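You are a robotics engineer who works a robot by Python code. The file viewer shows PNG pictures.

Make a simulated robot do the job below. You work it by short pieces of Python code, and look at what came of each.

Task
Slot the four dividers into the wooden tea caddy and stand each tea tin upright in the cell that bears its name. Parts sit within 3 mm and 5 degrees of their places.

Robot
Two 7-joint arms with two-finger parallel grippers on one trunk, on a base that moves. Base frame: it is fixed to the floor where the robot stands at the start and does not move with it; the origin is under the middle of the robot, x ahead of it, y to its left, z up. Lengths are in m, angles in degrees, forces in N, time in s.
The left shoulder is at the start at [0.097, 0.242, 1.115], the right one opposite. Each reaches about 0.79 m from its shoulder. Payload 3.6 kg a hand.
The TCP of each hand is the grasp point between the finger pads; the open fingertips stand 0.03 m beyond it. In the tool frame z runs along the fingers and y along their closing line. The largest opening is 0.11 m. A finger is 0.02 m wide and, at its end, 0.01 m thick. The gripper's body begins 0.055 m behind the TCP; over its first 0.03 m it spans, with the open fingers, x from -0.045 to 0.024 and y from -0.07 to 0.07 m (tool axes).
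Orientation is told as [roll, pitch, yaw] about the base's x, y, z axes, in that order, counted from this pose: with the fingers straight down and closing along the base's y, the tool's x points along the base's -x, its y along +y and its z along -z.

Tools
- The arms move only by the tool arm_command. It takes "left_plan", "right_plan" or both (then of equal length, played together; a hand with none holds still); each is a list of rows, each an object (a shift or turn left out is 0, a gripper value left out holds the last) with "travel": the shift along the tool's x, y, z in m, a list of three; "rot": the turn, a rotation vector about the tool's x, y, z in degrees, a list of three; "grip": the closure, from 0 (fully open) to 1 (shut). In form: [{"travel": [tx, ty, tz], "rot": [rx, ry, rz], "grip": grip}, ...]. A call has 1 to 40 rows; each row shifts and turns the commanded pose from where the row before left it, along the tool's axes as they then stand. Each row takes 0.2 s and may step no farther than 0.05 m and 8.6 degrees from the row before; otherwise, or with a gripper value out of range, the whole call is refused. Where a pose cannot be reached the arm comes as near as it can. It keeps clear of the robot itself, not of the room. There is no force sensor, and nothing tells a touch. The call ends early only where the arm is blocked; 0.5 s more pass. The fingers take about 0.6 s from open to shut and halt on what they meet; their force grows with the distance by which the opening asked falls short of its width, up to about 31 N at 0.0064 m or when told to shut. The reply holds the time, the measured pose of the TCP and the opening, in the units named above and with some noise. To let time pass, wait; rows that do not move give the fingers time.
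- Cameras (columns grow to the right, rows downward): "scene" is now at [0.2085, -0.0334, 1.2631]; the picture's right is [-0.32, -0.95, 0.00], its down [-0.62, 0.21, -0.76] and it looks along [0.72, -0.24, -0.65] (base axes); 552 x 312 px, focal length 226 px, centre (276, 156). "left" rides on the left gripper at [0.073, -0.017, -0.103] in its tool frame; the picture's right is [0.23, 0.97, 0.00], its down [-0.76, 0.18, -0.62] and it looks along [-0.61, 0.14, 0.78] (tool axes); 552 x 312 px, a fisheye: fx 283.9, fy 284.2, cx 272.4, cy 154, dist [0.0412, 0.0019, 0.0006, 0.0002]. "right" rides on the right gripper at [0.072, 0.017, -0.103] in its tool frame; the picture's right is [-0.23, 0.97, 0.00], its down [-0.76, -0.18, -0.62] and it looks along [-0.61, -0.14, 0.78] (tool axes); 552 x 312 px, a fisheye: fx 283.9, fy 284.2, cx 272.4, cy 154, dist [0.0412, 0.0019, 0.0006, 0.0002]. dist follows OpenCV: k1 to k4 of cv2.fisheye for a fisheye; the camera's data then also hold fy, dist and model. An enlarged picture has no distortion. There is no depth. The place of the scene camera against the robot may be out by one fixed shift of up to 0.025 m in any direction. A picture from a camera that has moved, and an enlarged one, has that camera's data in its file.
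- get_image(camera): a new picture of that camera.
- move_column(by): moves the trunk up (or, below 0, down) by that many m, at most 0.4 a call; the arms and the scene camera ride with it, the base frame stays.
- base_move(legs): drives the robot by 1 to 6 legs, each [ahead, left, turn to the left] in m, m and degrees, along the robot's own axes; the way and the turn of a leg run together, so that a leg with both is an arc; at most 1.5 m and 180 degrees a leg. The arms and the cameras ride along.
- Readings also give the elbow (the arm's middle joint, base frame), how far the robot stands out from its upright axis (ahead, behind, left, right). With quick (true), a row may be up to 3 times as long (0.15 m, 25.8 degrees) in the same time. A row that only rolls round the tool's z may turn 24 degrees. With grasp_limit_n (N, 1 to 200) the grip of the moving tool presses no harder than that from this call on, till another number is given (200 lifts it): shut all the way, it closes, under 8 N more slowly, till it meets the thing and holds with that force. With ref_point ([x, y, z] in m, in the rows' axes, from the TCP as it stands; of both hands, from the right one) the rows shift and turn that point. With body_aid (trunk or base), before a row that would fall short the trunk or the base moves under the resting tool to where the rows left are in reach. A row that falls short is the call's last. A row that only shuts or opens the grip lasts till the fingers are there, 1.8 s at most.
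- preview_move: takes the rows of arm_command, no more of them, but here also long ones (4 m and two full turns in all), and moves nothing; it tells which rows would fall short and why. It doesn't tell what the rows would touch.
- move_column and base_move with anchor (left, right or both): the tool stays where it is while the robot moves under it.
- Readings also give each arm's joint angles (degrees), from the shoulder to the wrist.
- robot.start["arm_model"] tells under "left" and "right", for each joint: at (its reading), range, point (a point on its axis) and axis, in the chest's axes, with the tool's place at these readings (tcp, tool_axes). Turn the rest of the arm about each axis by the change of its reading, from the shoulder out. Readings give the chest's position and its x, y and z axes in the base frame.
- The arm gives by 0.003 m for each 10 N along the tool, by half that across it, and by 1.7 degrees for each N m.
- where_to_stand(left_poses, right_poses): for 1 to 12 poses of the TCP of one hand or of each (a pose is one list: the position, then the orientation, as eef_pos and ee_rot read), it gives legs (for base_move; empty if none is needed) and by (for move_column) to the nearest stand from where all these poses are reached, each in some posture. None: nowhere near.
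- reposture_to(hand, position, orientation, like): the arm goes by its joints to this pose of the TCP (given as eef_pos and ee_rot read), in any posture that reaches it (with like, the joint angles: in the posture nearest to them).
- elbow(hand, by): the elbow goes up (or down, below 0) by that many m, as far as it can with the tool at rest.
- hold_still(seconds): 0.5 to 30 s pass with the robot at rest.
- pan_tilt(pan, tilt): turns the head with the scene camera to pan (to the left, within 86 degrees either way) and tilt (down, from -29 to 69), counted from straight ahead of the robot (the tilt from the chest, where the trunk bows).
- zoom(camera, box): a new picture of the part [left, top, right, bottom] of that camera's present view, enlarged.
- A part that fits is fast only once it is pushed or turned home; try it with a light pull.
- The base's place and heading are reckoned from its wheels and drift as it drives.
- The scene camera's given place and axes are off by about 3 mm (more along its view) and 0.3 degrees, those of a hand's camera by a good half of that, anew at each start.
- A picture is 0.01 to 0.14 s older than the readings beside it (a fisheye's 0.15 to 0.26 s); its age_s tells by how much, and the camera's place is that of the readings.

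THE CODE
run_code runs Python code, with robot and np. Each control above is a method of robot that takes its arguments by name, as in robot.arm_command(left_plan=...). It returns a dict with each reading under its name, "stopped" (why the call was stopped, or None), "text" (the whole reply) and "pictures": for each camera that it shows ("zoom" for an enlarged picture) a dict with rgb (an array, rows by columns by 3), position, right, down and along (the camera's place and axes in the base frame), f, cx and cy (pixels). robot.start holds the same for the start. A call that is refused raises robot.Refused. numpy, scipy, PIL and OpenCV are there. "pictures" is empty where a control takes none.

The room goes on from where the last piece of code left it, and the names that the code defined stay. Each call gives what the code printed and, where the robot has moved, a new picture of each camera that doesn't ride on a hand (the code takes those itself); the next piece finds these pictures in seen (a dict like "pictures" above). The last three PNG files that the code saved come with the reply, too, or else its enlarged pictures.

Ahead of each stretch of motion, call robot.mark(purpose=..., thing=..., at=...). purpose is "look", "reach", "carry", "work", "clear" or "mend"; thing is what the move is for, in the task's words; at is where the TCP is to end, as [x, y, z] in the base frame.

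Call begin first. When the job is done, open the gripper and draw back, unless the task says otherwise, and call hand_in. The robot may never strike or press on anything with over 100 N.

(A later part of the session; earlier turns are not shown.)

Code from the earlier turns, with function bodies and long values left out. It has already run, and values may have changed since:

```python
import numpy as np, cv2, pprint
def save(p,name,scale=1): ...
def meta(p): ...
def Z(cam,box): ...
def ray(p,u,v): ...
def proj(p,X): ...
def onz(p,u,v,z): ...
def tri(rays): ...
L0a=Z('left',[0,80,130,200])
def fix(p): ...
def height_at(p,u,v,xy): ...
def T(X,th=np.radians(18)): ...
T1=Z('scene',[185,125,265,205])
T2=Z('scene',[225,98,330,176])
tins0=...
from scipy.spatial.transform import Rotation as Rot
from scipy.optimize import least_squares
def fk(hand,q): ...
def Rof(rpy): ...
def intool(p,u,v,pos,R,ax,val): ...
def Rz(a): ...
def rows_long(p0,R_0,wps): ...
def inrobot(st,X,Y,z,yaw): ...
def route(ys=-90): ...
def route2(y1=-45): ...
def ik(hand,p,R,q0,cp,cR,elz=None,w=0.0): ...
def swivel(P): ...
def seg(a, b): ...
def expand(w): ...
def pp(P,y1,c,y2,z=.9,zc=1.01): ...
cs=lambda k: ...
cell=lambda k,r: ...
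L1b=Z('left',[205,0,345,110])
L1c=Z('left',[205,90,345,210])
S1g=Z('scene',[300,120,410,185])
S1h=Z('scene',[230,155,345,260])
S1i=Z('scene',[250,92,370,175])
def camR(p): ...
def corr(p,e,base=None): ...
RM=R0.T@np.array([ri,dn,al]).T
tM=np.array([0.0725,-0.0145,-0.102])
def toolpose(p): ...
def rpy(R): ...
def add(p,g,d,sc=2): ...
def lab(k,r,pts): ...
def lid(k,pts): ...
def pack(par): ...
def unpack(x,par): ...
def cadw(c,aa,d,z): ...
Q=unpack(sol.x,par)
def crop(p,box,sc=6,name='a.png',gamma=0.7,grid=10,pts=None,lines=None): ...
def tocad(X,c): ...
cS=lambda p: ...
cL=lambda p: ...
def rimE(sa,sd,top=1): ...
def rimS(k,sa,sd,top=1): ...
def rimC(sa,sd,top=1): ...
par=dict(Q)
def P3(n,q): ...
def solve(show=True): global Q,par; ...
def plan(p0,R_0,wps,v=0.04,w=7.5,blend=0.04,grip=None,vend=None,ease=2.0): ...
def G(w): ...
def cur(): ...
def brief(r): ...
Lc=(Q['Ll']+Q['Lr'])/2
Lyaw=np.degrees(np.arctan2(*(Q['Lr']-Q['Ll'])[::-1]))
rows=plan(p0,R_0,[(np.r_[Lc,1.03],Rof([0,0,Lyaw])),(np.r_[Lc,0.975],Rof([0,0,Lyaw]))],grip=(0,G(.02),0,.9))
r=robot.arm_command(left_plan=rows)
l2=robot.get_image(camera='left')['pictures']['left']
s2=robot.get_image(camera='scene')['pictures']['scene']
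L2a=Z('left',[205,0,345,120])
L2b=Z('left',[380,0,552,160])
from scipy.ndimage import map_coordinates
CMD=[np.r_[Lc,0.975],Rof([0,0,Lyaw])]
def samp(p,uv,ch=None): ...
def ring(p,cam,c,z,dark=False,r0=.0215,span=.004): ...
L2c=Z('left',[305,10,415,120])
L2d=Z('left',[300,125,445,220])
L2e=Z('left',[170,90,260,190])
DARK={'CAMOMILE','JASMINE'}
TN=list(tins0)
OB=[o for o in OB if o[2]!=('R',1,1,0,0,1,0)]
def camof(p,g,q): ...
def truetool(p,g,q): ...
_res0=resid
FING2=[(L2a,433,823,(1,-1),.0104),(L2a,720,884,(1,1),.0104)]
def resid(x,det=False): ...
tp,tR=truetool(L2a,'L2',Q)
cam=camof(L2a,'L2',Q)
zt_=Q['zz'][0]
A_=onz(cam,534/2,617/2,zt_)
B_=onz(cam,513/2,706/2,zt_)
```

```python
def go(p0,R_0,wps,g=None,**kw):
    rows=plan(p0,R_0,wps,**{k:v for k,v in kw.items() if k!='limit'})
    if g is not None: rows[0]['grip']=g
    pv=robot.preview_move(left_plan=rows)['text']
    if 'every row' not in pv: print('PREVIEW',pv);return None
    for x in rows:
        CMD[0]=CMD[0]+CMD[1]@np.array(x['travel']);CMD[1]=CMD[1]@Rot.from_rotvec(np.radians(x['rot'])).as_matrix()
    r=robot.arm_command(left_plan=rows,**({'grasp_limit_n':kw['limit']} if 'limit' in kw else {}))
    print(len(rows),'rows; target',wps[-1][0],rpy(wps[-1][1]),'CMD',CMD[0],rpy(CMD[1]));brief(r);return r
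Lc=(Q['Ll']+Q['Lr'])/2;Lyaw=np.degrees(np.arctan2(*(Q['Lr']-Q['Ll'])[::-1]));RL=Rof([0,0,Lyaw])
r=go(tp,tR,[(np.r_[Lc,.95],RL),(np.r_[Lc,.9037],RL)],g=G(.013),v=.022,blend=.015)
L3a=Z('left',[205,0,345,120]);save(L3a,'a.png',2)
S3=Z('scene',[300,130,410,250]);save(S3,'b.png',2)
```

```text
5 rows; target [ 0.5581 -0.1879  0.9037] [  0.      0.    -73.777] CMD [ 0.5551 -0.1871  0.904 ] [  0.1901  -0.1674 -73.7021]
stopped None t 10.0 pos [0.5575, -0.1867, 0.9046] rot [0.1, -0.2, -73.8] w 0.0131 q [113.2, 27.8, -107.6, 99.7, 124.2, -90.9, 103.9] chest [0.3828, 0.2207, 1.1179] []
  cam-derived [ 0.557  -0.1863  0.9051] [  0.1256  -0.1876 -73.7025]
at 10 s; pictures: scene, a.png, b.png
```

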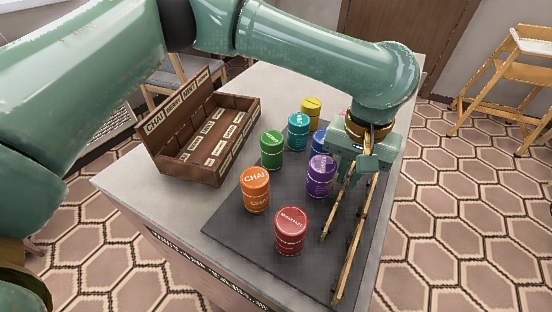

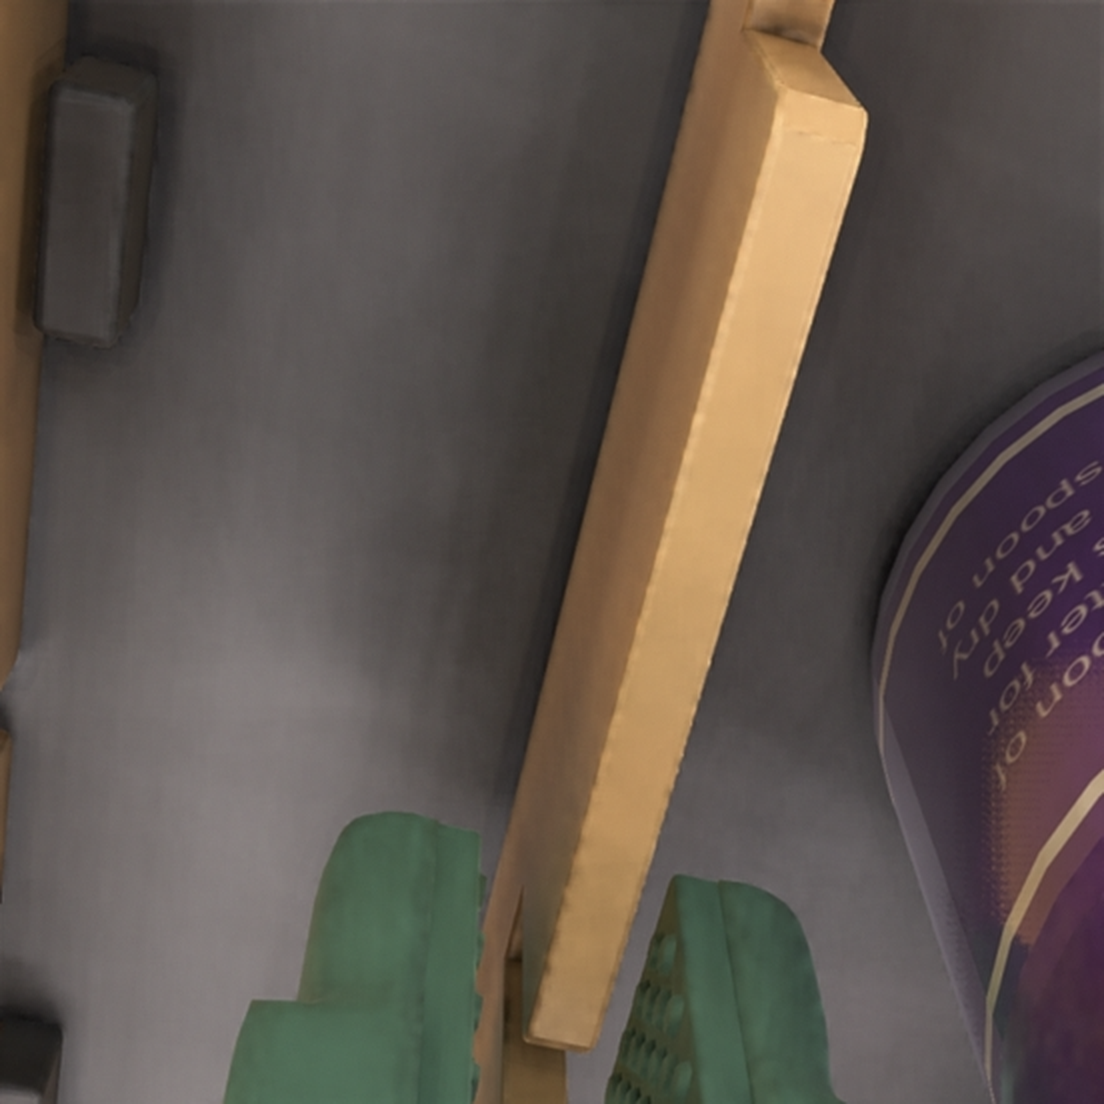

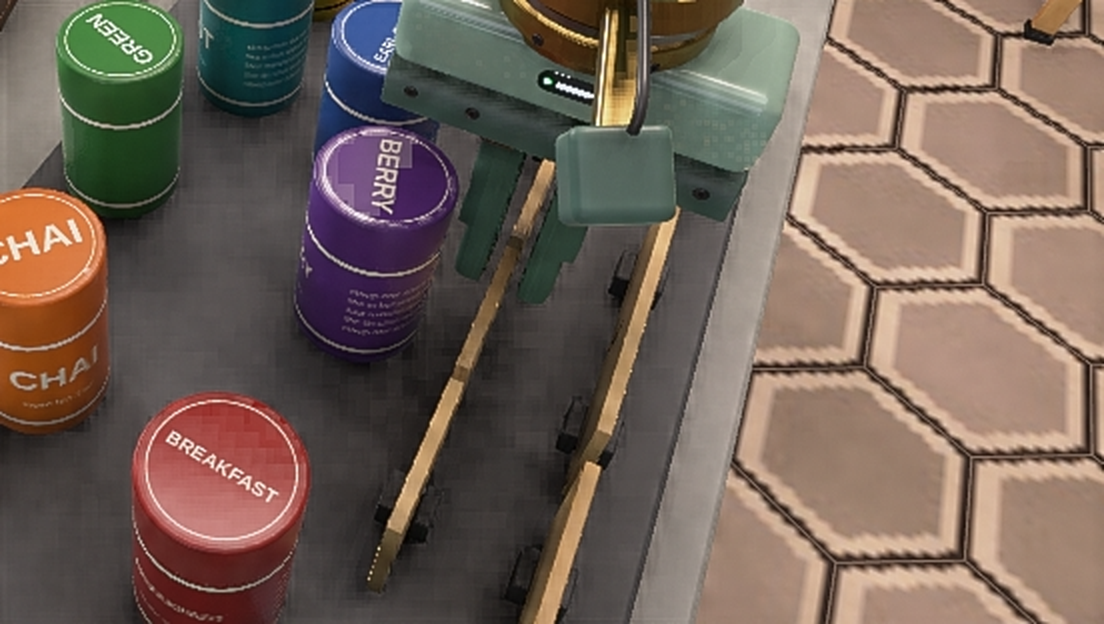

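```python
def camtool(p):
    """calibrated camera in the tool frame"""
    q=dict(p);q.update(position=tM.copy(),right=RM[:,0],down=RM[:,1],along=RM[:,2]);return corr(q,Q['eL'])
ct=camtool(L3a)
for z in (0.0115,0.0125,0.0135):
    X=[onz(ct,u/2,v/2,z) for u,v in [(862,147),(777,128),(600,1041),(533,1033)]]
    print(z,np.array(X)[:,:2].ravel(),'thick',X[0][1]-X[1][1],X[2][1]-X[3][1],'seg',(X[0][0]+X[1][0]-X[2][0]-X[3][0])/2)
print(onz(ct,480/2,830/2,.0295),onz(ct,676/2,877/2,.0295))
cam=camof(L1c,'L1',Q);print(onz(cam,462/2,280/2,zt_)-onz(cam,438/2,538/2,zt_))
```

```text
0.0115 [ 0.0597  0.0021  0.0596 -0.0024  0.0052  0.0022  0.0048 -0.0024] thick 0.004473341113370367 0.0045461700169258 seg 0.054664250130073574
0.0125 [ 0.0596  0.0022  0.0595 -0.0023  0.0046  0.0024  0.0042 -0.0022] thick 0.00451198846404267 0.0045854465716099226 seg 0.05513652094297916
0.0135 [ 0.0595  0.0024  0.0593 -0.0021  0.004   0.0025  0.0036 -0.0021] thick 0.00455063581471497 0.004624723126294052 seg 0.05560879175588475
[ 0.0099 -0.0074  0.0295] [0.0094 0.0074 0.0295]
[-0.0155  0.0534  0.    ]
at 10 s; pictures: none, as the robot has not moved
```

```python
r=robot.arm_command(left_plan=[{'grip':1.0}]);p3,R3_=brief(r)
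L4a=Z('left',[205,0,345,120])
C=Q['cad'];RC=Rof([0,0,C[2]-90]);off=p3-CMD[0];print('off',off)
robot.mark(purpose='carry',thing='long divider',at=[float(C[0]),float(C[1]),0.908])
tgt=cadw(C,0.0008,0,0.972)
r=go(p3,CMD[1].copy(),[(np.r_[p3[:2],1.03],CMD[1].copy()),(np.r_[tgt[:2],1.03],RC),(tgt,RC)],v=.04,blend=[.05,.04])
l5=robot.get_image(camera='left')['pictures']['left'];save(l5,'l.png',2)
S5=Z('scene',[125,70,285,200]);save(S5,'b.png',2)
```

```text
stopped None t 10.6 pos [0.558, -0.1882, 0.9052] rot [0.1, -0.1, -73.8] w 0.0043 q [113.2, 27.7, -107.6, 99.6, 124.3, -90.9, 103.8] chest [0.3827, 0.2207, 1.1179] []
  cam-derived [ 0.5563 -0.1874  0.9058] [  0.0822  -0.2197 -73.8082]
off [ 0.0012 -0.0003  0.0018]
14 rows; target [ 0.8783 -0.0942  0.972 ] [  0.       0.     -60.7841] CMD [ 0.8771 -0.0939  0.9702] [  0.       0.     -60.7841]
stopped None t 13.8 pos [0.8773, -0.095, 0.968] rot [-0.1, 0.1, -61.1] w 0.0043 q [125.6, 76.5, -109.1, 102.9, 132.9, -112.6, 82.5] chest [0.383, 0.2208, 1.1176] []
  cam-derived [ 0.8774 -0.0936  0.9689] [ -0.1587   0.0595 -61.0181]
at 14 s; pictures: scene, l.png, b.png
```

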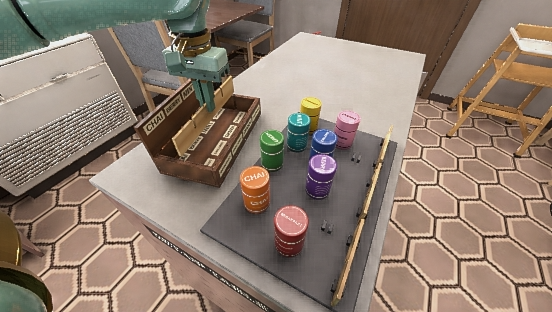

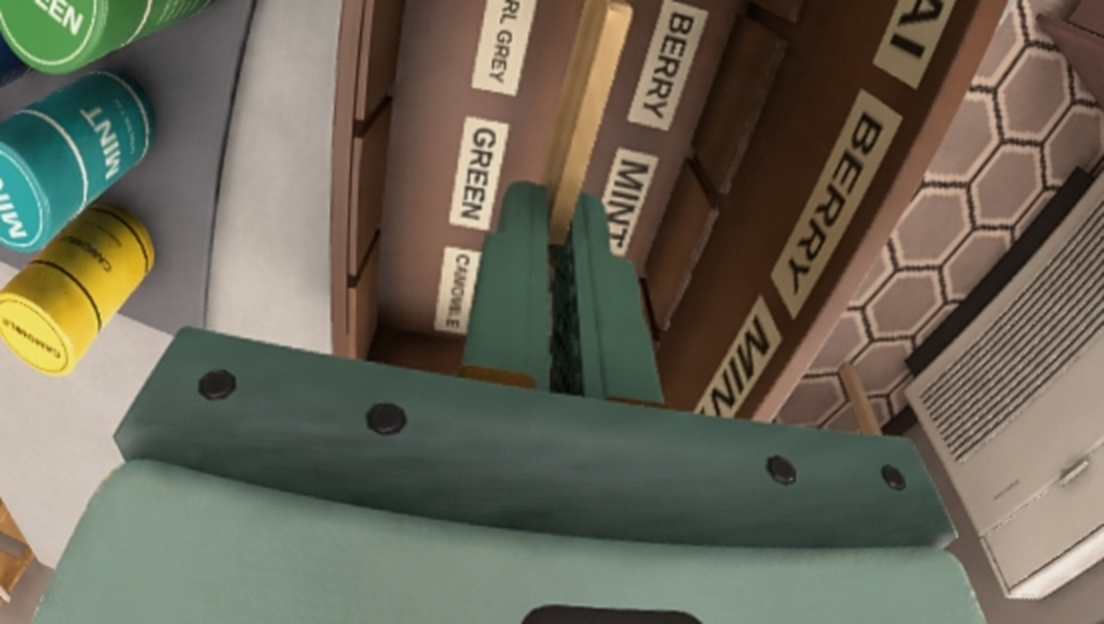

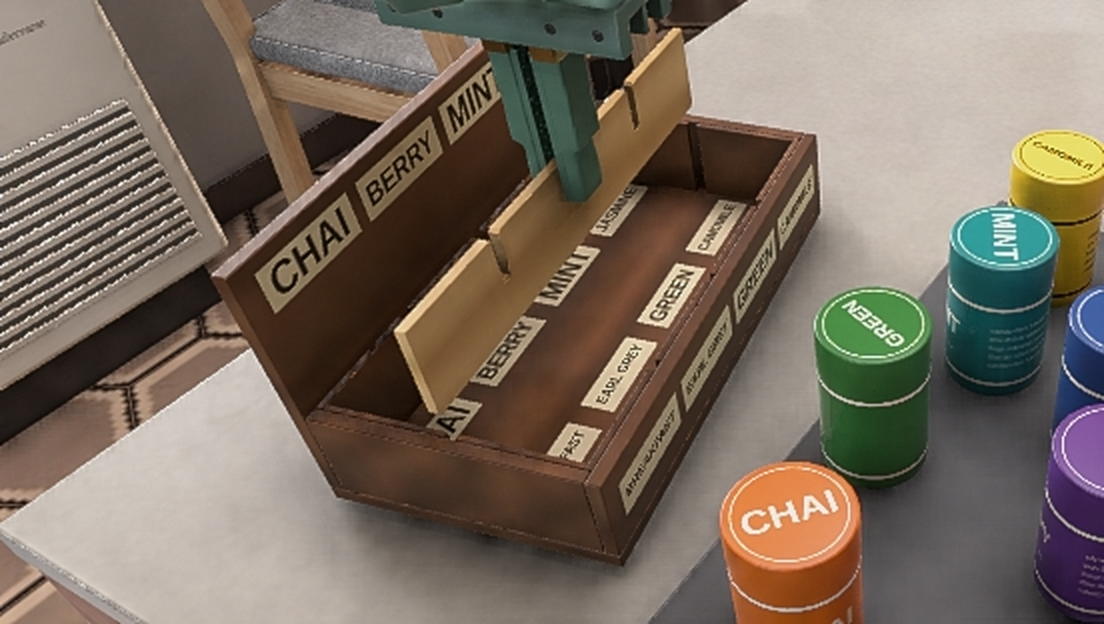

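```python
def edge(p,cam,A,B,inside,R=6,cream=True,minc=25,t0=.1,t1=.9,pol=1,minn=8):
    """3D segment A-B, 3D point 'inside' on the bright side. Returns two image points on the fitted edge."""
    for X in (A,B):
        if (np.array(X)-cam['position'])@cam['along']<0.02: return None
    a_,b_,c_=proj(cam,[A,B,inside]);L=np.linalg.norm(b_-a_)
    if L<12 or L>4000: return None
    d=(b_-a_)/L;n=np.array([-d[1],d[0]]);n*=np.sign((c_-a_)@n)
    ts=np.linspace(t0,t1,max(10,int(L/3)));ss=np.arange(-R-3,R+3.01,.25)
    uv=a_+ts[:,None,None]*(b_-a_)+ss[None,:,None]*n
    I=samp(p,uv,1);Rc=samp(p,uv,0);Bc=samp(p,uv,2)
    g=(I[:,8:]-I[:,:-8])*pol;sg=ss[4:-4];pts=[]
    for i in range(len(ts)):
        if np.isnan(g[i]).any(): continue
        w=g[i,8:-8];j=w.argmax()+8
        if g[i,j]<minc: continue
        if cream:
            k=min(j+4+7,len(ss)-1);k0=max(j+4-8,0)
            if not(.84<I[i,k]/Rc[i,k]<1.03 and .6<Bc[i,k]/Rc[i,k]<.95 and Rc[i,k0]>I[i,k0]*1.12): continue
        seg=np.clip(g[i,j-5:j+6]-.4*g[i,j],0,None);pts.append((ts[i]*L,(seg*sg[j-5:j+6]).sum()/seg.sum()))
    if len(pts)<minn: return None
    pts=np.array(pts);best=None;rs=np.random.RandomState(0)
    for _ in range(60):
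        i,j=rs.choice(len(pts),2,replace=False)
        if abs(pts[i,0]-pts[j,0])<5: continue
        m=(pts[j,1]-pts[i,1])/(pts[j,0]-pts[i,0])
        if abs(m)>.08: continue
        ok=np.abs(pts[:,1]-pts[i,1]-m*(pts[:,0]-pts[i,0]))<.5
        if best is None or ok.sum()>best.sum(): best=ok
    if best is None or best.sum()<minn or best.sum()<.6*len(pts): return None
    f=np.polyfit(pts[best,0],pts[best,1],1);lo,hi=np.percentile(pts[best,0],[15,85])
    return [a_+d*t+n*np.polyval(f,t) for t in(lo,hi)]
def labels():
    out=[]
    for k in(-1.5,-.5,.5,1.5):
        for r in(1,-1): out.append([('F',k,r,sa,sd) for sa,sd in[(-1,1),(-1,-1),(1,-1),(1,1)]])
        out.append([('D',k,sa,sz) for sa,sz in[(1,-1),(1,1),(-1,1),(-1,-1)]])
    return out
def label_edges(p,cam,q,R=4):
    E=[]
    for lb in labels():
        X=[P3(n,q) for n in lb];c=np.mean(X,0)
        for i in range(4):
            e=edge(p,cam,X[i],X[(i+1)%4],c,R=R)
            if e: E+=[(p,lb[i],lb[(i+1)%4],uv) for uv in e]
    return E
def ldist(cam,A,B,uv):
    a_,b_=proj(cam,[A,B]);d=(b_-a_)/np.linalg.norm(b_-a_);w=uv-a_;return d[0]*w[1]-d[1]*w[0]
def fitpose(pics,q,n0=None,R=(9,4,3),e=None,prior=(.003,.5)):
    """6-DOF correction of a hand picture's pose from the caddy's labels"""
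    n=np.zeros(6) if n0 is None else n0;mk=lambda p,n:corr(corr(p,n),q['eL'] if e is None else e)
    for RR in R:
        E=sum([label_edges(p,mk(p,n),q,RR) for p in pics],[])
        XX=[(p,P3(A,q),P3(B,q),uv) for p,A,B,uv in E]
        def f(x):
            cams={id(p):mk(p,x) for p in pics}
            return np.r_[[ldist(cams[id(p)],A,B,uv)/.4 for p,A,B,uv in XX],x[:3]/prior[0],x[3:]/prior[1]]
        s_=least_squares(f,n,loss='cauchy',x_scale='jac');n=s_.x
    print('edges',len(E),'rms px',np.round(np.sqrt(np.mean(np.clip(s_.fun[:-6]*.4,-2,2)**2)),2),'n',n)
    return n,E
L5a=Z('left',[205,0,345,120]);L5b=Z('left',[160,0,380,190]);L5c=Z('left',[320,0,490,210])
S5a=Z('scene',[140,120,232,172]);S5b=Z('scene',[180,72,272,124]);S5c=Z('scene',[135,95,227,147]);S5d=Z('scene',[180,100,272,152])
n5,E5=fitpose([L5a,L5b,L5c],Q)
nS5,ES5=fitpose([S5a,S5b,S5c,S5d],Q,e=Q['eS1'],prior=(.001,.1))
def show(p,E,name,sc=2,extra=None):
    H,W=p['rgb'].shape[:2];crop(p,(0,0,W,H),sc,name,gamma=.85,grid=0,pts=[e[-1] for e in E if e[0] is p],lines=extra)
show(L5b,E5,'a.png');show(S5a,ES5,'b.png');show(S5b,ES5,'c.png')
```

```text
edges 108 rms px 0.21 n [ 0.0009  0.0001 -0.0012  0.0281  0.0831  0.2075]
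edges 146 rms px 0.22 n [ 0.0006  0.0001  0.0002  0.0061 -0.0532  0.015 ]
at 14 s; pictures: a.png, b.png, c.png
```

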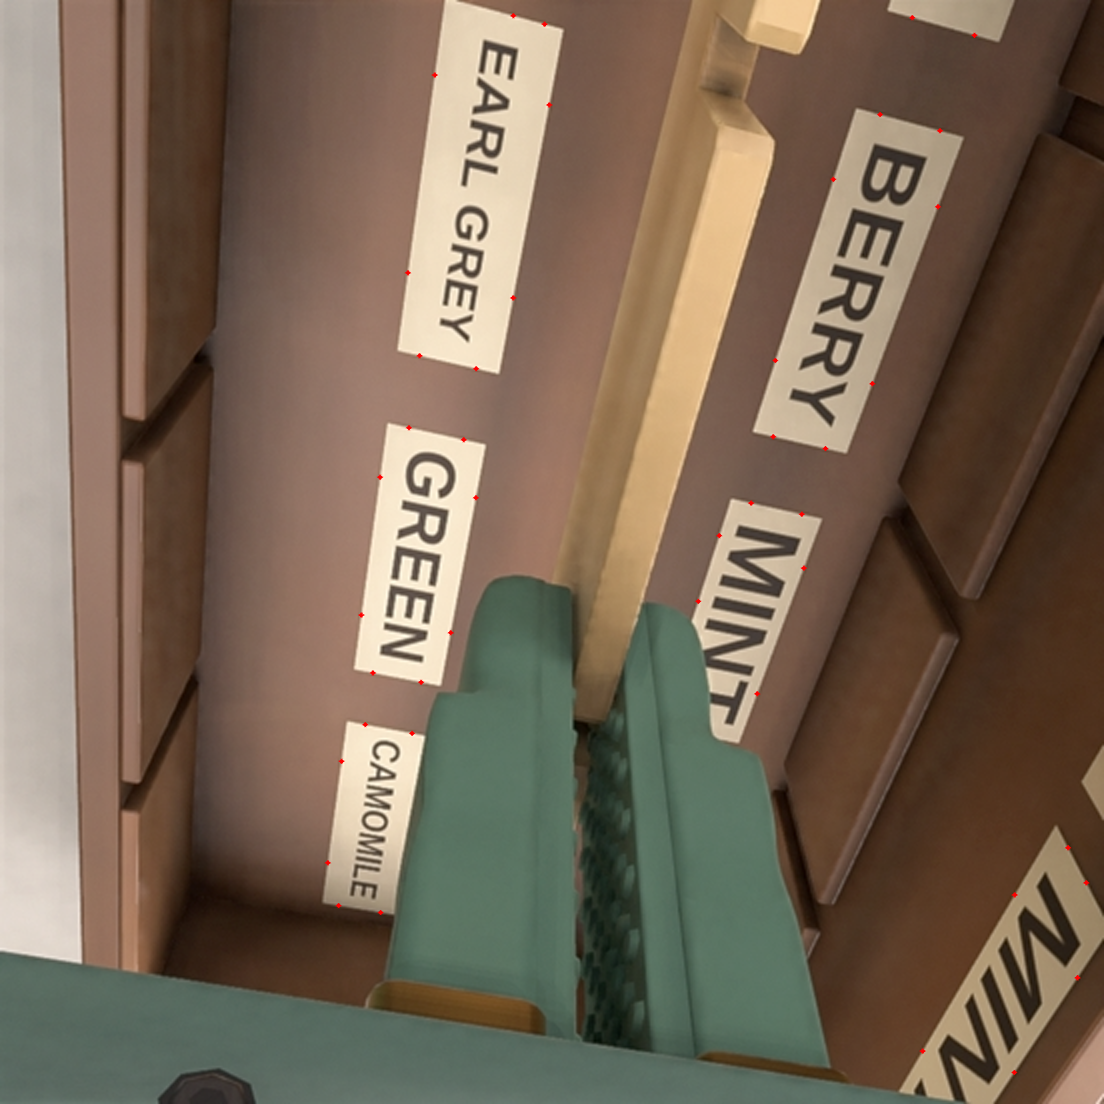

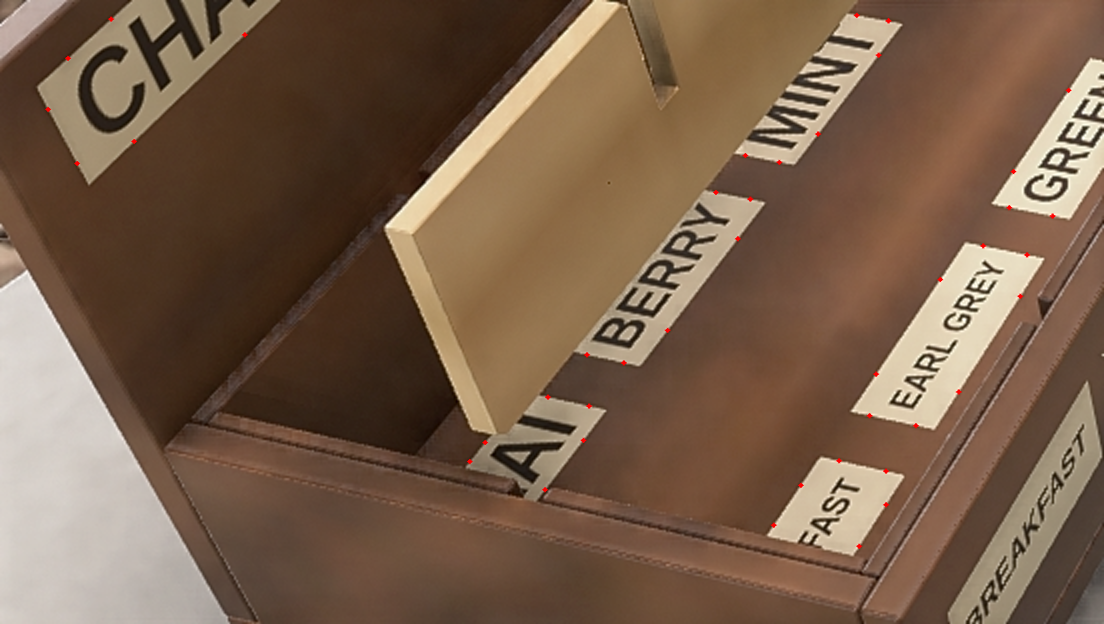

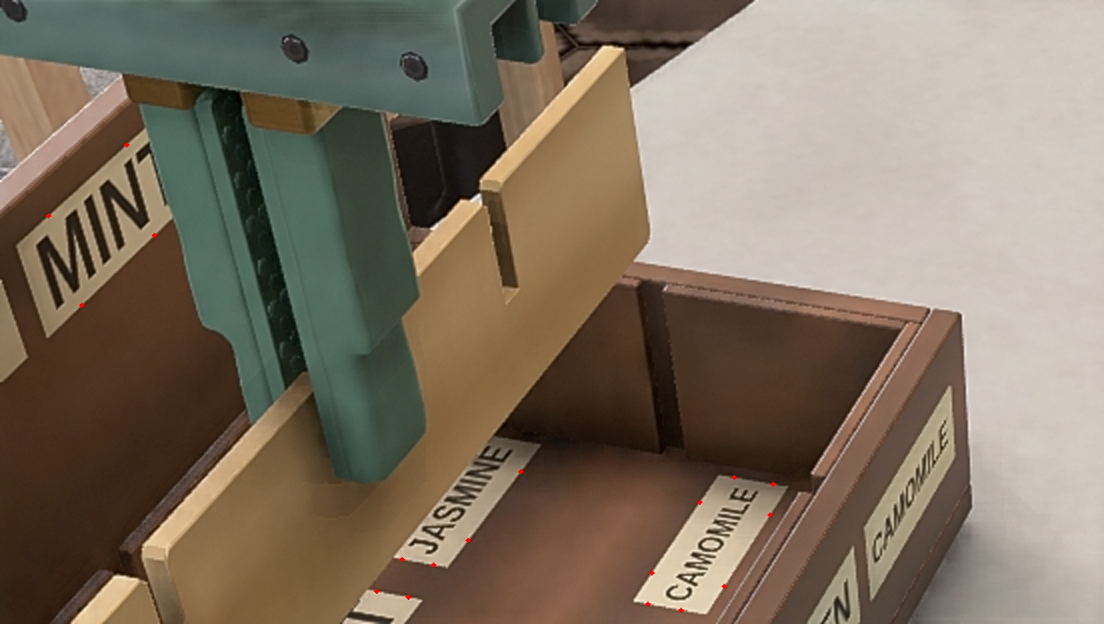

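```python
def edge2(p,cam,A,B,R=4,minc=20,t0=.05,t1=.95,minn=8,frac=.45):
    for X in (A,B):
        if (np.array(X)-cam['position'])@cam['along']<0.02: return None
    a_,b_=proj(cam,[A,B]);L=np.linalg.norm(b_-a_)
    if L<8 or L>5000: return None
    d=(b_-a_)/L;n=np.array([-d[1],d[0]])
    ts=np.linspace(t0,t1,max(10,int(L*(t1-t0)/2)));ss=np.arange(-R-3,R+3.01,.25)
    uv=a_+ts[:,None,None]*(b_-a_)+ss[None,:,None]*n
    I=np.stack([samp(p,uv,c) for c in range(3)],-1)
    g=np.linalg.norm(I[:,8:]-I[:,:-8],axis=-1);sg=ss[4:-4];pts=[]
    for i in range(len(ts)):
        if np.isnan(g[i]).any(): continue
        w=g[i,8:-8];j=w.argmax()+8
        if g[i,j]<minc: continue
        seg=np.clip(g[i,j-5:j+6]-.4*g[i,j],0,None);pts.append((ts[i]*L,(seg*sg[j-5:j+6]).sum()/seg.sum()))
    if len(pts)<minn: return None
    pts=np.array(pts);best=None;rs=np.random.RandomState(0)
    for _ in range(100):
        i,j=rs.choice(len(pts),2,replace=False)
        if abs(pts[i,0]-pts[j,0])<4: continue
        m=(pts[j,1]-pts[i,1])/(pts[j,0]-pts[i,0])
        if abs(m)>.06: continue
        ok=np.abs(pts[:,1]-pts[i,1]-m*(pts[:,0]-pts[i,0]))<.5
        if best is None or ok.sum()>best.sum(): best=ok
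    if best is None or best.sum()<minn or best.sum()<frac*len(pts): return None
    f=np.polyfit(pts[best,0],pts[best,1],1);lo,hi=np.percentile(pts[best,0],[15,85])
    return [a_+d*t+n*np.polyval(f,t) for t in(lo,hi)]
# divider pose in the caddy frame: x=(a,d,ztop,yaw,pitch about d,roll about a), dims (half length,height,half thickness)
def divpt(x,dims,s,t,h,C):
    """s along (m or +-1 for the ends), t=+-1 face, h=0 top..1 bottom; long axis along a"""
    s=s*dims[0] if abs(s)==1 else s
    v=np.array([t*dims[2],s,-h*dims[1]])  # (d,a,z)
    v=Rot.from_euler('zxy',x[3:6],degrees=True).as_matrix()@v
    return cadw(C,x[0]+v[1],x[1]+v[0],x[2]+v[2])
def fitdiv(views,x0,dims0,C,Rs=(6,3,2),dprior=(.0005,.0005,.0001),pts=()):
    z=np.r_[x0,dims0]
    for RR in Rs:
        E=[]
        for p,cam,segs in views:
            for A,B in segs:
                e=edge2(p,cam,divpt(z[:6],z[6:],*A,C),divpt(z[:6],z[6:],*B,C),R=RR)
                if e: E+=[(p,cam,A,B,uv) for uv in e]
        def f(y):
            r=[ldist(cam,divpt(y[:6],y[6:],*A,C),divpt(y[:6],y[6:],*B,C),uv)/.4 for p,cam,A,B,uv in E]
            for cam,A,uv in pts: r+=list((proj(cam,divpt(y[:6],y[6:],*A,C))-uv)/1.0)
            return np.r_[r,(y[6:]-dims0)/dprior,(y[:3]-x0[:3])/.003,(y[3:6]-x0[3:6])/.6]
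        s_=least_squares(f,z,loss='cauchy',x_scale='jac');z=s_.x
    sd=np.sqrt(np.diag(np.linalg.pinv(s_.jac.T@s_.jac)))
    print('div',z,'\n sd',sd,'n',len(E),'res',np.round(s_.fun[:len(E)]*.4,1))
    return z,E
tp5,tR5=toolpose(corr(L5a,n5));print('tool in caddy',tocad(tp5,C),rpy(tR5)-[0,0,C[2]-90])
hc=lambda p,n:corr(corr(p,n),Q['eL']);sc_=lambda p,n:corr(corr(p,n),Q['eS1'])
x0=np.r_[tocad(tp5+tR5@[-.001,0,.013],C),rpy(tR5)[2]-C[2]+90,0,0]
LD=np.array([.130,.045,.0025])
segH=[((.012,1,0),(.058,1,0)),((.015,-1,1),(.075,-1,1))]
segSa=[((.072,1,0),(1,1,0)),((1,1,0),(1,1,.9)),((.01,-1,1),(.125,-1,1)),((1,-1,0),(1,-1,.9))]
segSb=[((-.072,1,0),(-1,1,0)),((-1,-1,0),(-1,-1,.9)),((.03,-1,1),(-.125,-1,1)),((.015,1,0),(.058,1,0))]
z5,E=fitdiv([(L5a,hc(L5a,n5),segH),(L5b,hc(L5b,n5),segH),(S5a,sc_(S5a,nS5),segSa),(S5b,sc_(S5b,nS5),segSb)],x0,LD,C)
print('x0',x0)
def wire(cam,z,C):
    out=[]
    for t in(1,-1):
        P_=[divpt(z[:6],z[6:],s,t,h,C) for s,h in[(1,0),(-1,0),(-1,1),(1,1)]]
        out+=[np.array(proj(cam,[P_[i],P_[(i+1)%4]])) for i in range(4)]
    return out
show(S5a,E,'b.png',extra=wire(sc_(S5a,nS5),z5,C));show(S5b,E,'c.png',extra=wire(sc_(S5b,nS5),z5,C))
cam=hc(L5b,n5)
rp=[proj(cam,P3(rimS(k,sa,sd,top),Q)) for k in(-1,0,1) for sa in(1,-1) for sd in(1,-1) for top in(0,1)]+[proj(cam,divpt(z5[:6],z5[6:],s,t,0,C)) for s in(.0047,.0603,.0697) for t in(1,-1)]
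crop(L5b,(0,0,552,552),2,'a.png',gamma=.7,grid=0,pts=rp);
```

```text
tool in caddy [0.0026 0.0004 0.9698] [ 0.0238  0.1308 -0.3447]
div [ 0.0018  0.0008  0.9561 -0.2674  0.2956  0.2955  0.1301  0.0457  0.0025] 
 sd [0.0003 0.0001 0.0001 0.0912 0.1085 0.1766 0.0003 0.0002 0.0001] n 24 res [-0.  -0.2 -0.  -0.1  0.3  0.2  0.1  0.1 -0.   0.  -0.2 -0.   0.  -0.   0.2  0.1 -0.1 -0.  -0.1  0.1 -0.   0.1  0.  -0.1]
x0 [ 0.0016  0.0004  0.9568 -0.3447  0.      0.    ]
at 14 s; pictures: b.png, c.png, a.png
```

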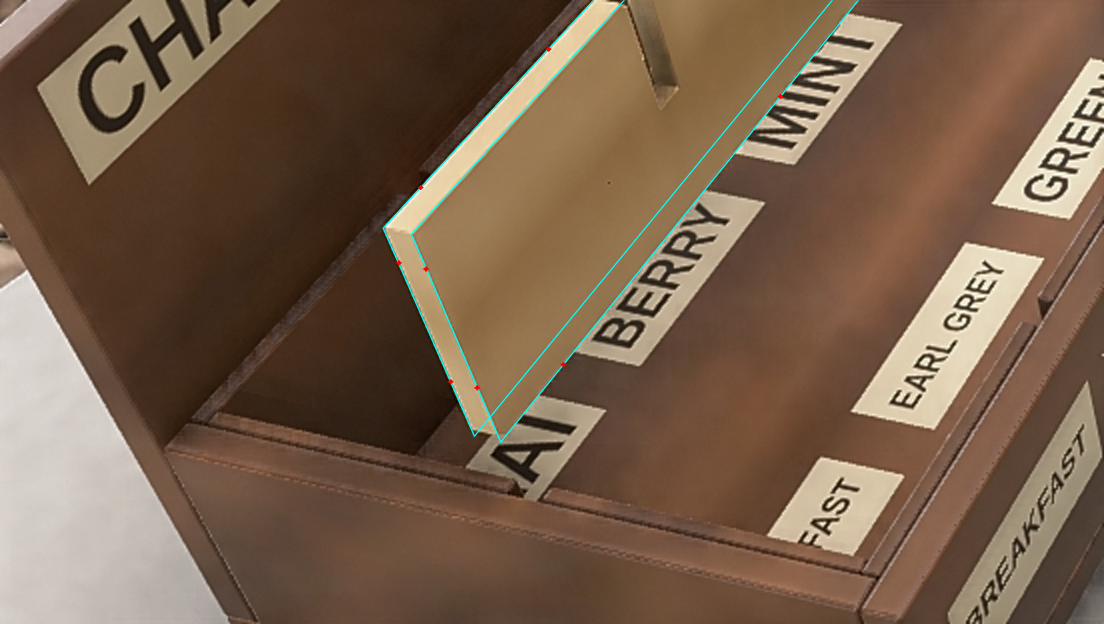

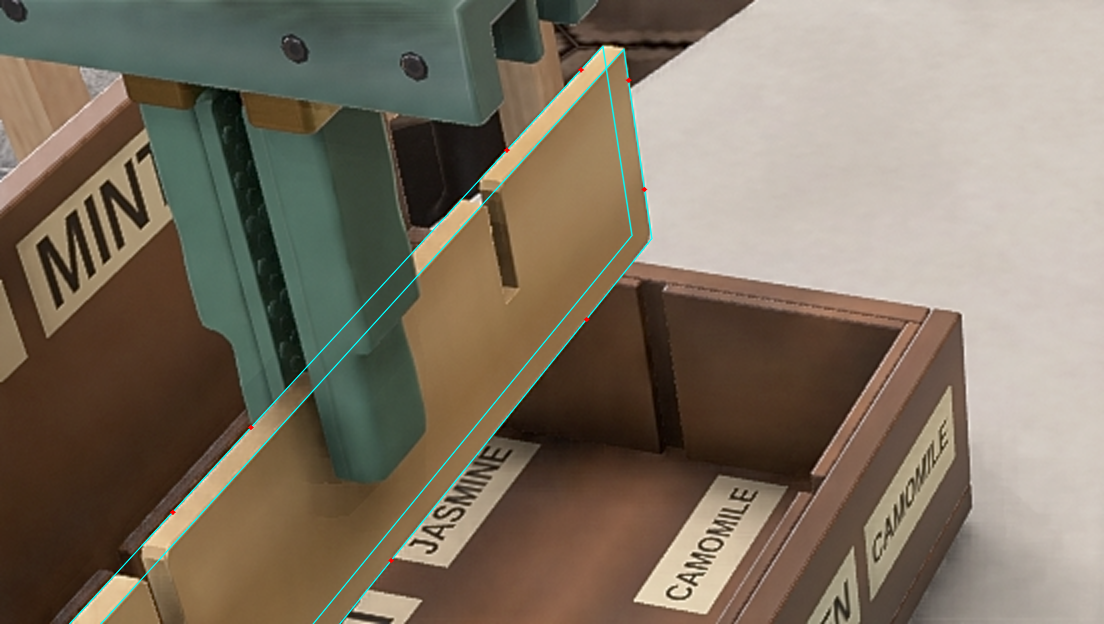

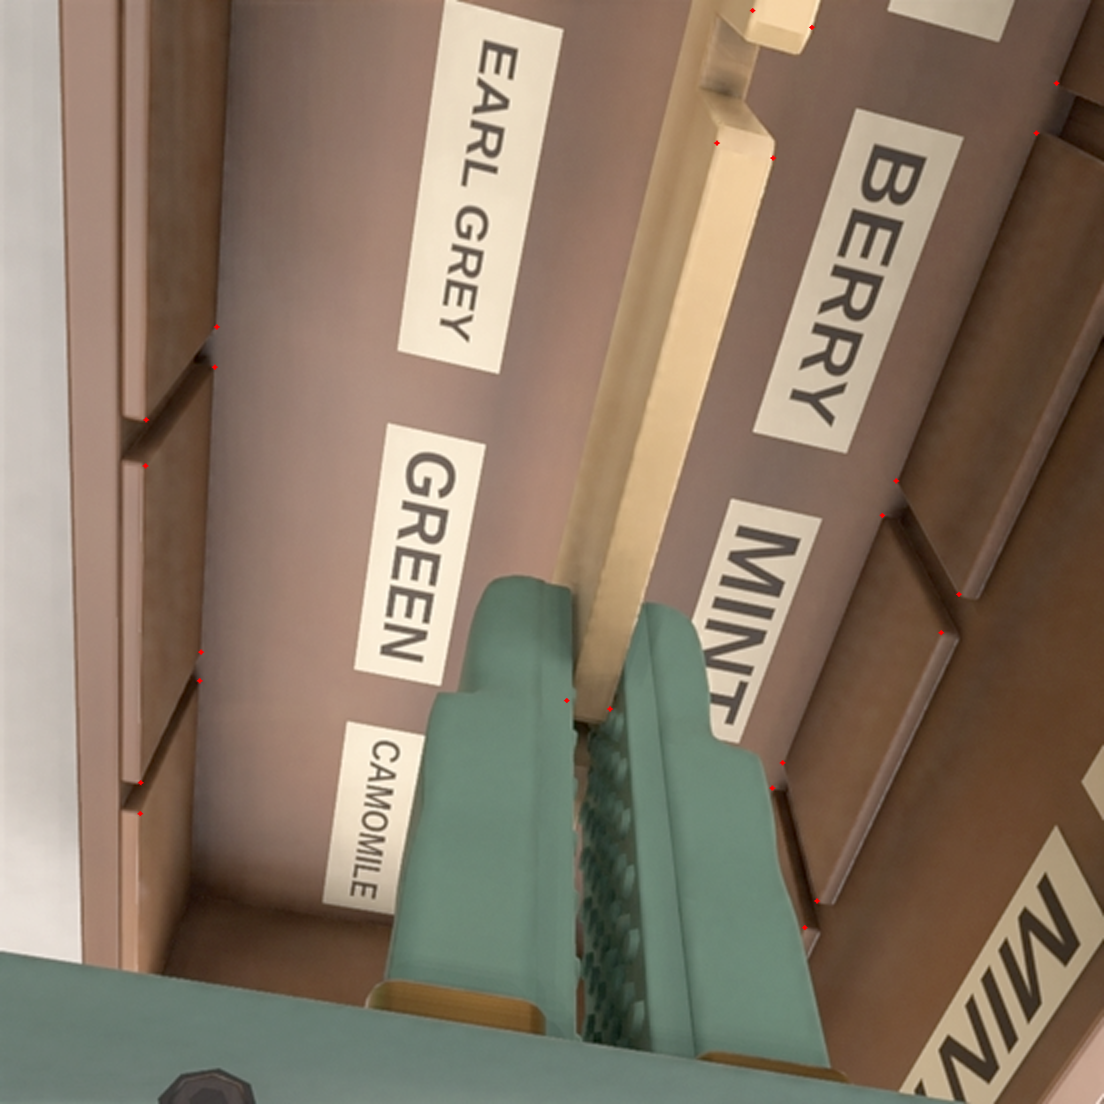

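```python
def Rc(): return Rz(C[2])
def nudge(da=0,dd=0,dz=0,dyaw=0,n=None,about=None,g=None,dpitch=0,step=.005,limit=None):
    """relative move in caddy axes; eased"""
    dv=Rc()@np.array([dd,da,dz]);n=n or max(1,int(np.ceil(np.linalg.norm(dv)/step)))
    dR=Rz(dyaw)@Rot.from_rotvec(Rc()@np.array([np.radians(dpitch),0,0])).as_matrix()
    p0,R_0=CMD[0].copy(),CMD[1].copy();rv=Rot.from_matrix(dR).as_rotvec()
    poses=[(p0+dv*(i+1)/n,Rot.from_rotvec(rv*(i+1)/n).as_matrix()@R_0) for i in range(n)]
    rows=rows_long(p0,R_0,poses)
    if g is not None: rows[0]['grip']=g
    CMD[0],CMD[1]=poses[-1]
    r=robot.arm_command(left_plan=rows,**({'grasp_limit_n':limit} if limit else {}));print('CMD',CMD[0],rpy(CMD[1]));brief(r);return r
def measureL(xg,hmax=.9,bottom=True):
    global La,Lb,Lc_,Sa,Sb,nH,nS
    La=Z('left',[205,0,345,120]);Lb=Z('left',[160,0,380,190]);Lc_=Z('left',[320,0,490,210])
    Sa=Z('scene',[140,128,232,180]);Sb=Z('scene',[180,78,272,130]);Sc=Z('scene',[135,95,227,147]);Sd=Z('scene',[180,110,272,162])
    nH,_=fitpose([La,Lb,Lc_],Q,n0=n5*0,R=(12,5,3));nS,_=fitpose([Sa,Sb,Sc,Sd],Q,e=Q['eS1'],prior=(.001,.1))
    tp,tR=toolpose(corr(La,nH));print('tool in caddy',tocad(tp,C),rpy(tR)-[0,0,C[2]-90])
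    x0=np.r_[tocad(tp+tR@inhand,C),rpy(tR)[2]-C[2]+90+.08,.2,.2];print('x0',x0)
    sa=[((.072,1,0),(1,1,0)),((1,1,0),(1,1,hmax)),((1,-1,0),(1,-1,hmax))]+([((.01,-1,1),(.11,-1,1))] if bottom else [])
    sb=[((-.072,1,0),(-1,1,0)),((-1,-1,0),(-1,-1,hmax)),((.015,1,0),(.058,1,0))]+([((.03,-1,1),(-.12,-1,1))] if bottom else [])
    z,E=fitdiv([(La,hc(La,nH),segH),(Lb,hc(Lb,nH),segH),(Sa,sc_(Sa,nS),sa),(Sb,sc_(Sb,nS),sb)],x0,z5[6:],C,dprior=(.0001,.0001,.00005),Rs=(5,3,2))
    for s in(1,-1): print(' bottom end',s,tocad(divpt(z[:6],z[6:],s,0,1,C),C))
    return z
inhand=tR5.T@(cadw(C,*z5[:3])-tp5);print(inhand)
r=nudge(-.0018,-.0006,-.0113,.27,dpitch=-.2,n=3)
z6=measureL(None)
crop(Sa,(180,140,380,260),5,'a.png',grid=0);crop(Sb,(250,50,450,170),5,'b.png',grid=0);
```

```text
[-0.0008  0.0004  0.0137]
CMD [ 0.8774 -0.0957  0.9589] [  0.      -0.2    -60.5141]
stopped None t 14.7 pos [0.8779, -0.0959, 0.958] rot [0.0, -0.2, -60.7] w 0.0043 q [124.2, 76.3, -109.2, 102.8, 130.8, -110.3, 82.0] chest [0.383, 0.2206, 1.1176] []
  cam-derived [ 0.8761 -0.0951  0.9585] [  0.0732  -0.2653 -60.562 ]
edges 88 rms px 0.18 n [ 0.0016  0.001  -0.0023 -0.1181 -0.0463  0.0209]
edges 122 rms px 0.22 n [ 0.0003  0.0003 -0.0002  0.0265 -0.0461  0.0304]
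tool in caddy [ 0.0019 -0.001   0.961 ] [ 0.0776 -0.3855  0.1767]
x0 [ 0.001  -0.0006  0.9472  0.2567  0.2     0.2   ]
div [ 0.0005 -0.0007  0.948   0.3075 -0.1156  0.2111  0.1301  0.0456  0.0024] 
 sd [0.0001 0.0001 0.0001 0.0471 0.0761 0.1606 0.0001 0.0001 0.0001] n 24 res [-0.1 -0.1 -0.1 -0.1  0.3  0.2  0.1  0.1  0.  -0.  -0.1 -0.2  0.2  0.1  0.1  0.   0.2 -0.1 -0.   0.  -0.  -0.1 -0.2  0. ]
 bottom end 1 [ 0.1305 -0.0016  0.9021]
 bottom end -1 [-0.1296 -0.0002  0.9026]
at 15 s; pictures: scene, a.png, b.png
```

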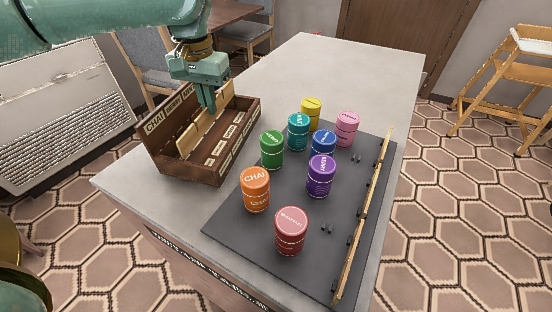

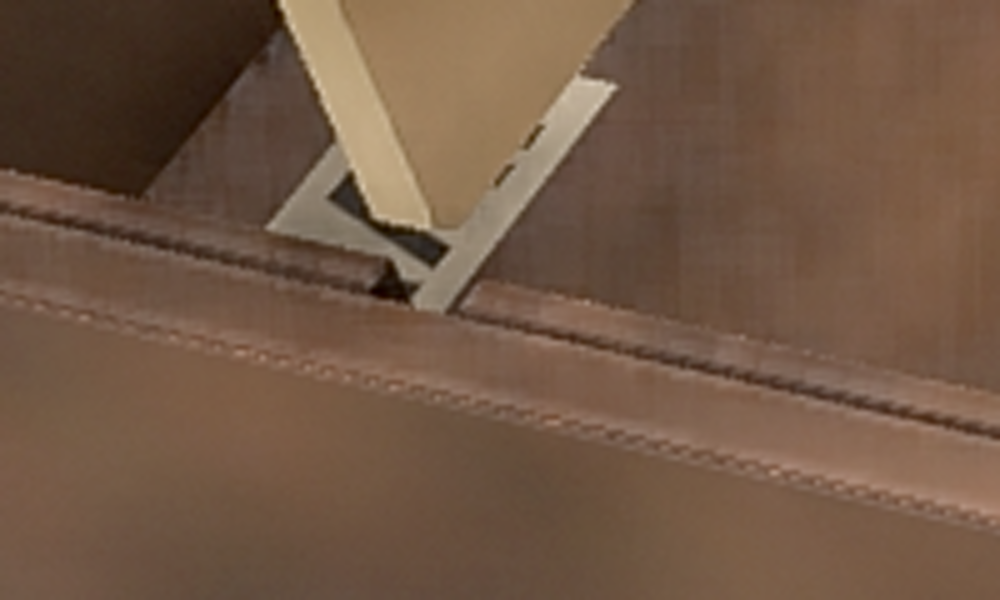

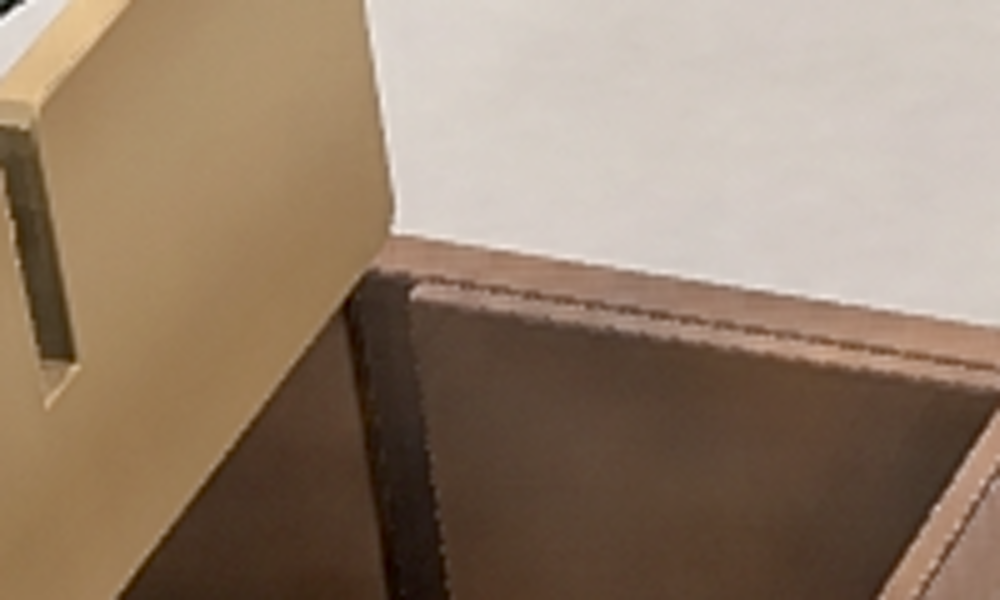

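```python
r=nudge(-.0004,.0008,-.004,-.25,n=2)
z7=measureL(None)
crop(Sa,(180,140,380,260),5,'a.png',grid=0);crop(Sb,(250,50,450,170),5,'b.png',grid=0);
```

```text
CMD [ 0.8783 -0.0957  0.9549] [  0.      -0.2    -60.7641]
stopped None t 15.4 pos [0.8805, -0.0961, 0.9559] rot [0.0, -0.2, -60.7] w 0.0043 q [123.7, 76.4, -109.2, 102.7, 130.3, -109.7, 81.5] chest [0.3829, 0.2207, 1.1176] []
  cam-derived [ 0.8791 -0.0973  0.9559] [ -0.07    -0.3169 -60.5155]
edges 94 rms px 0.23 n [ 0.0015 -0.0012 -0.0025 -0.0722  0.0377  0.1318]
edges 122 rms px 0.22 n [ 0.0003  0.0002 -0.      0.0261 -0.0487  0.038 ]
tool in caddy [0.0004 0.0001 0.9571] [ 0.0555 -0.362   0.1889]
x0 [-0.0005  0.0005  0.9434  0.2689  0.2     0.2   ]
div [-0.0008  0.0003  0.9445  0.2675 -0.1599  0.1779  0.1301  0.0456  0.0025] 
 sd [0.0001 0.0001 0.0001 0.0471 0.0803 0.1386 0.0001 0.0001 0.    ] n 24 res [-0.  -0.1 -0.  -0.1  0.3  0.2  0.1  0.1  0.  -0.  -0.1 -0.1  0.2  0.1  0.1 -0.1  0.4 -0.1 -0.1 -0.   0.  -0.  -0.1 -0. ]
 bottom end 1 [ 0.1291 -0.0005  0.8985]
 bottom end -1 [-0.131   0.0008  0.8992]
at 15 s; pictures: scene, a.png, b.png
```

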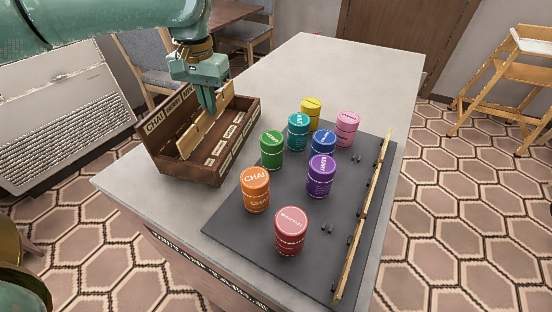

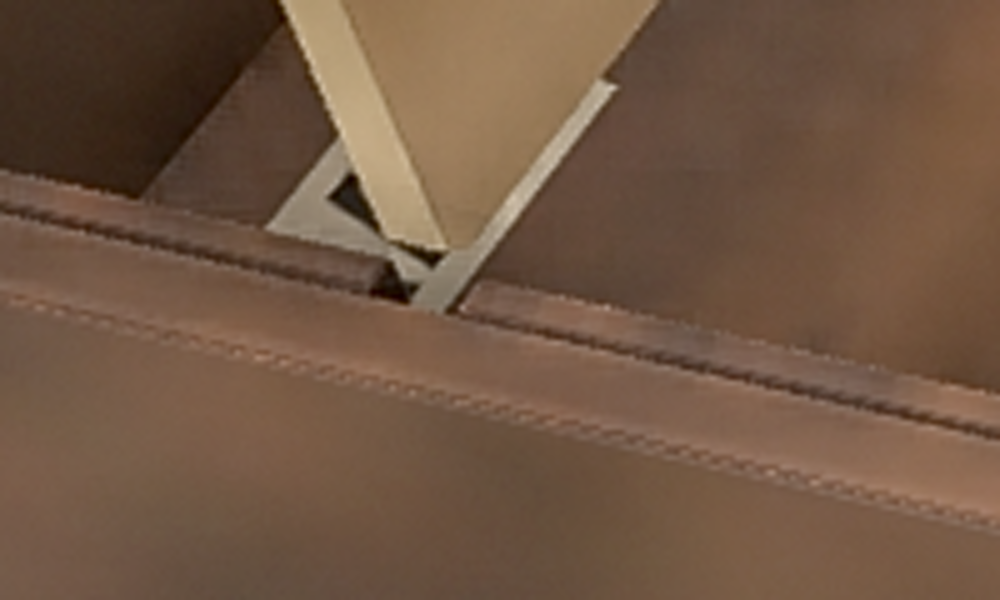

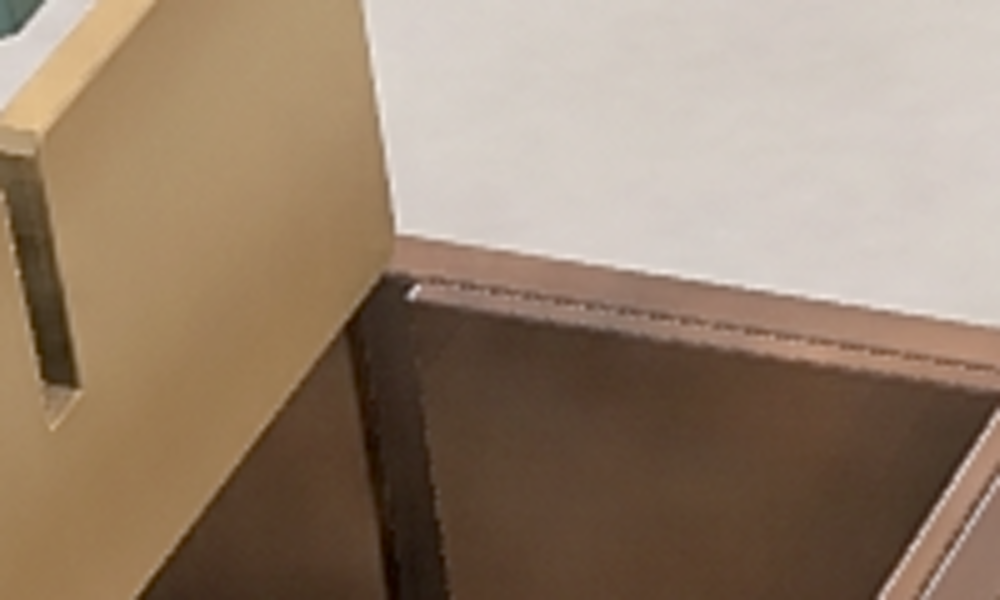

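```python
r=nudge(.0005,-.0001,-.007,-.2,n=4)
z8=measureL(None)
crop(Sa,(180,140,380,260),5,'a.png',grid=0);crop(Sb,(250,50,450,170),5,'b.png',grid=0);
```

```text
CMD [ 0.878  -0.0953  0.9479] [  0.      -0.2    -60.9641]
stopped None t 16.9 pos [0.8786, -0.0957, 0.9504] rot [-0.1, -0.2, -61.1] w 0.0043 q [122.7, 76.5, -109.2, 102.9, 129.2, -108.4, 80.4] chest [0.3828, 0.2208, 1.1176] []
  cam-derived [ 0.8769 -0.0948  0.9491] [ -0.0651  -0.3458 -61.0669]
edges 94 rms px 0.25 n [ 0.0014  0.0005  0.0007  0.0613 -0.0002  0.1008]
edges 100 rms px 0.22 n [-0.0001 -0.0001 -0.0001 -0.0068  0.0019 -0.0021]
tool in caddy [ 0.0005 -0.0001  0.9488] [-0.0176 -0.272  -0.3619]
x0 [-0.0004  0.0003  0.9351 -0.2819  0.2     0.2   ]
div [-0.0005  0.      0.9366 -0.2217 -0.0163  0.2195  0.1301  0.0457  0.0024] 
 sd [0.0001 0.0001 0.0001 0.0471 0.0872 0.1633 0.0001 0.0001 0.0001] n 24 res [-0.1 -0.1 -0.  -0.1  0.2  0.2  0.1  0.1  0.  -0.1 -0.1 -0.3  0.2  0.1  0.  -0.2  0.   0.5  0.  -0.   0.2  0.1 -0.1 -0.2]
 bottom end 1 [0.1295 0.0003 0.8909]
 bottom end -1 [-0.1306 -0.0007  0.891 ]
at 17 s; pictures: scene, a.png, b.png
```

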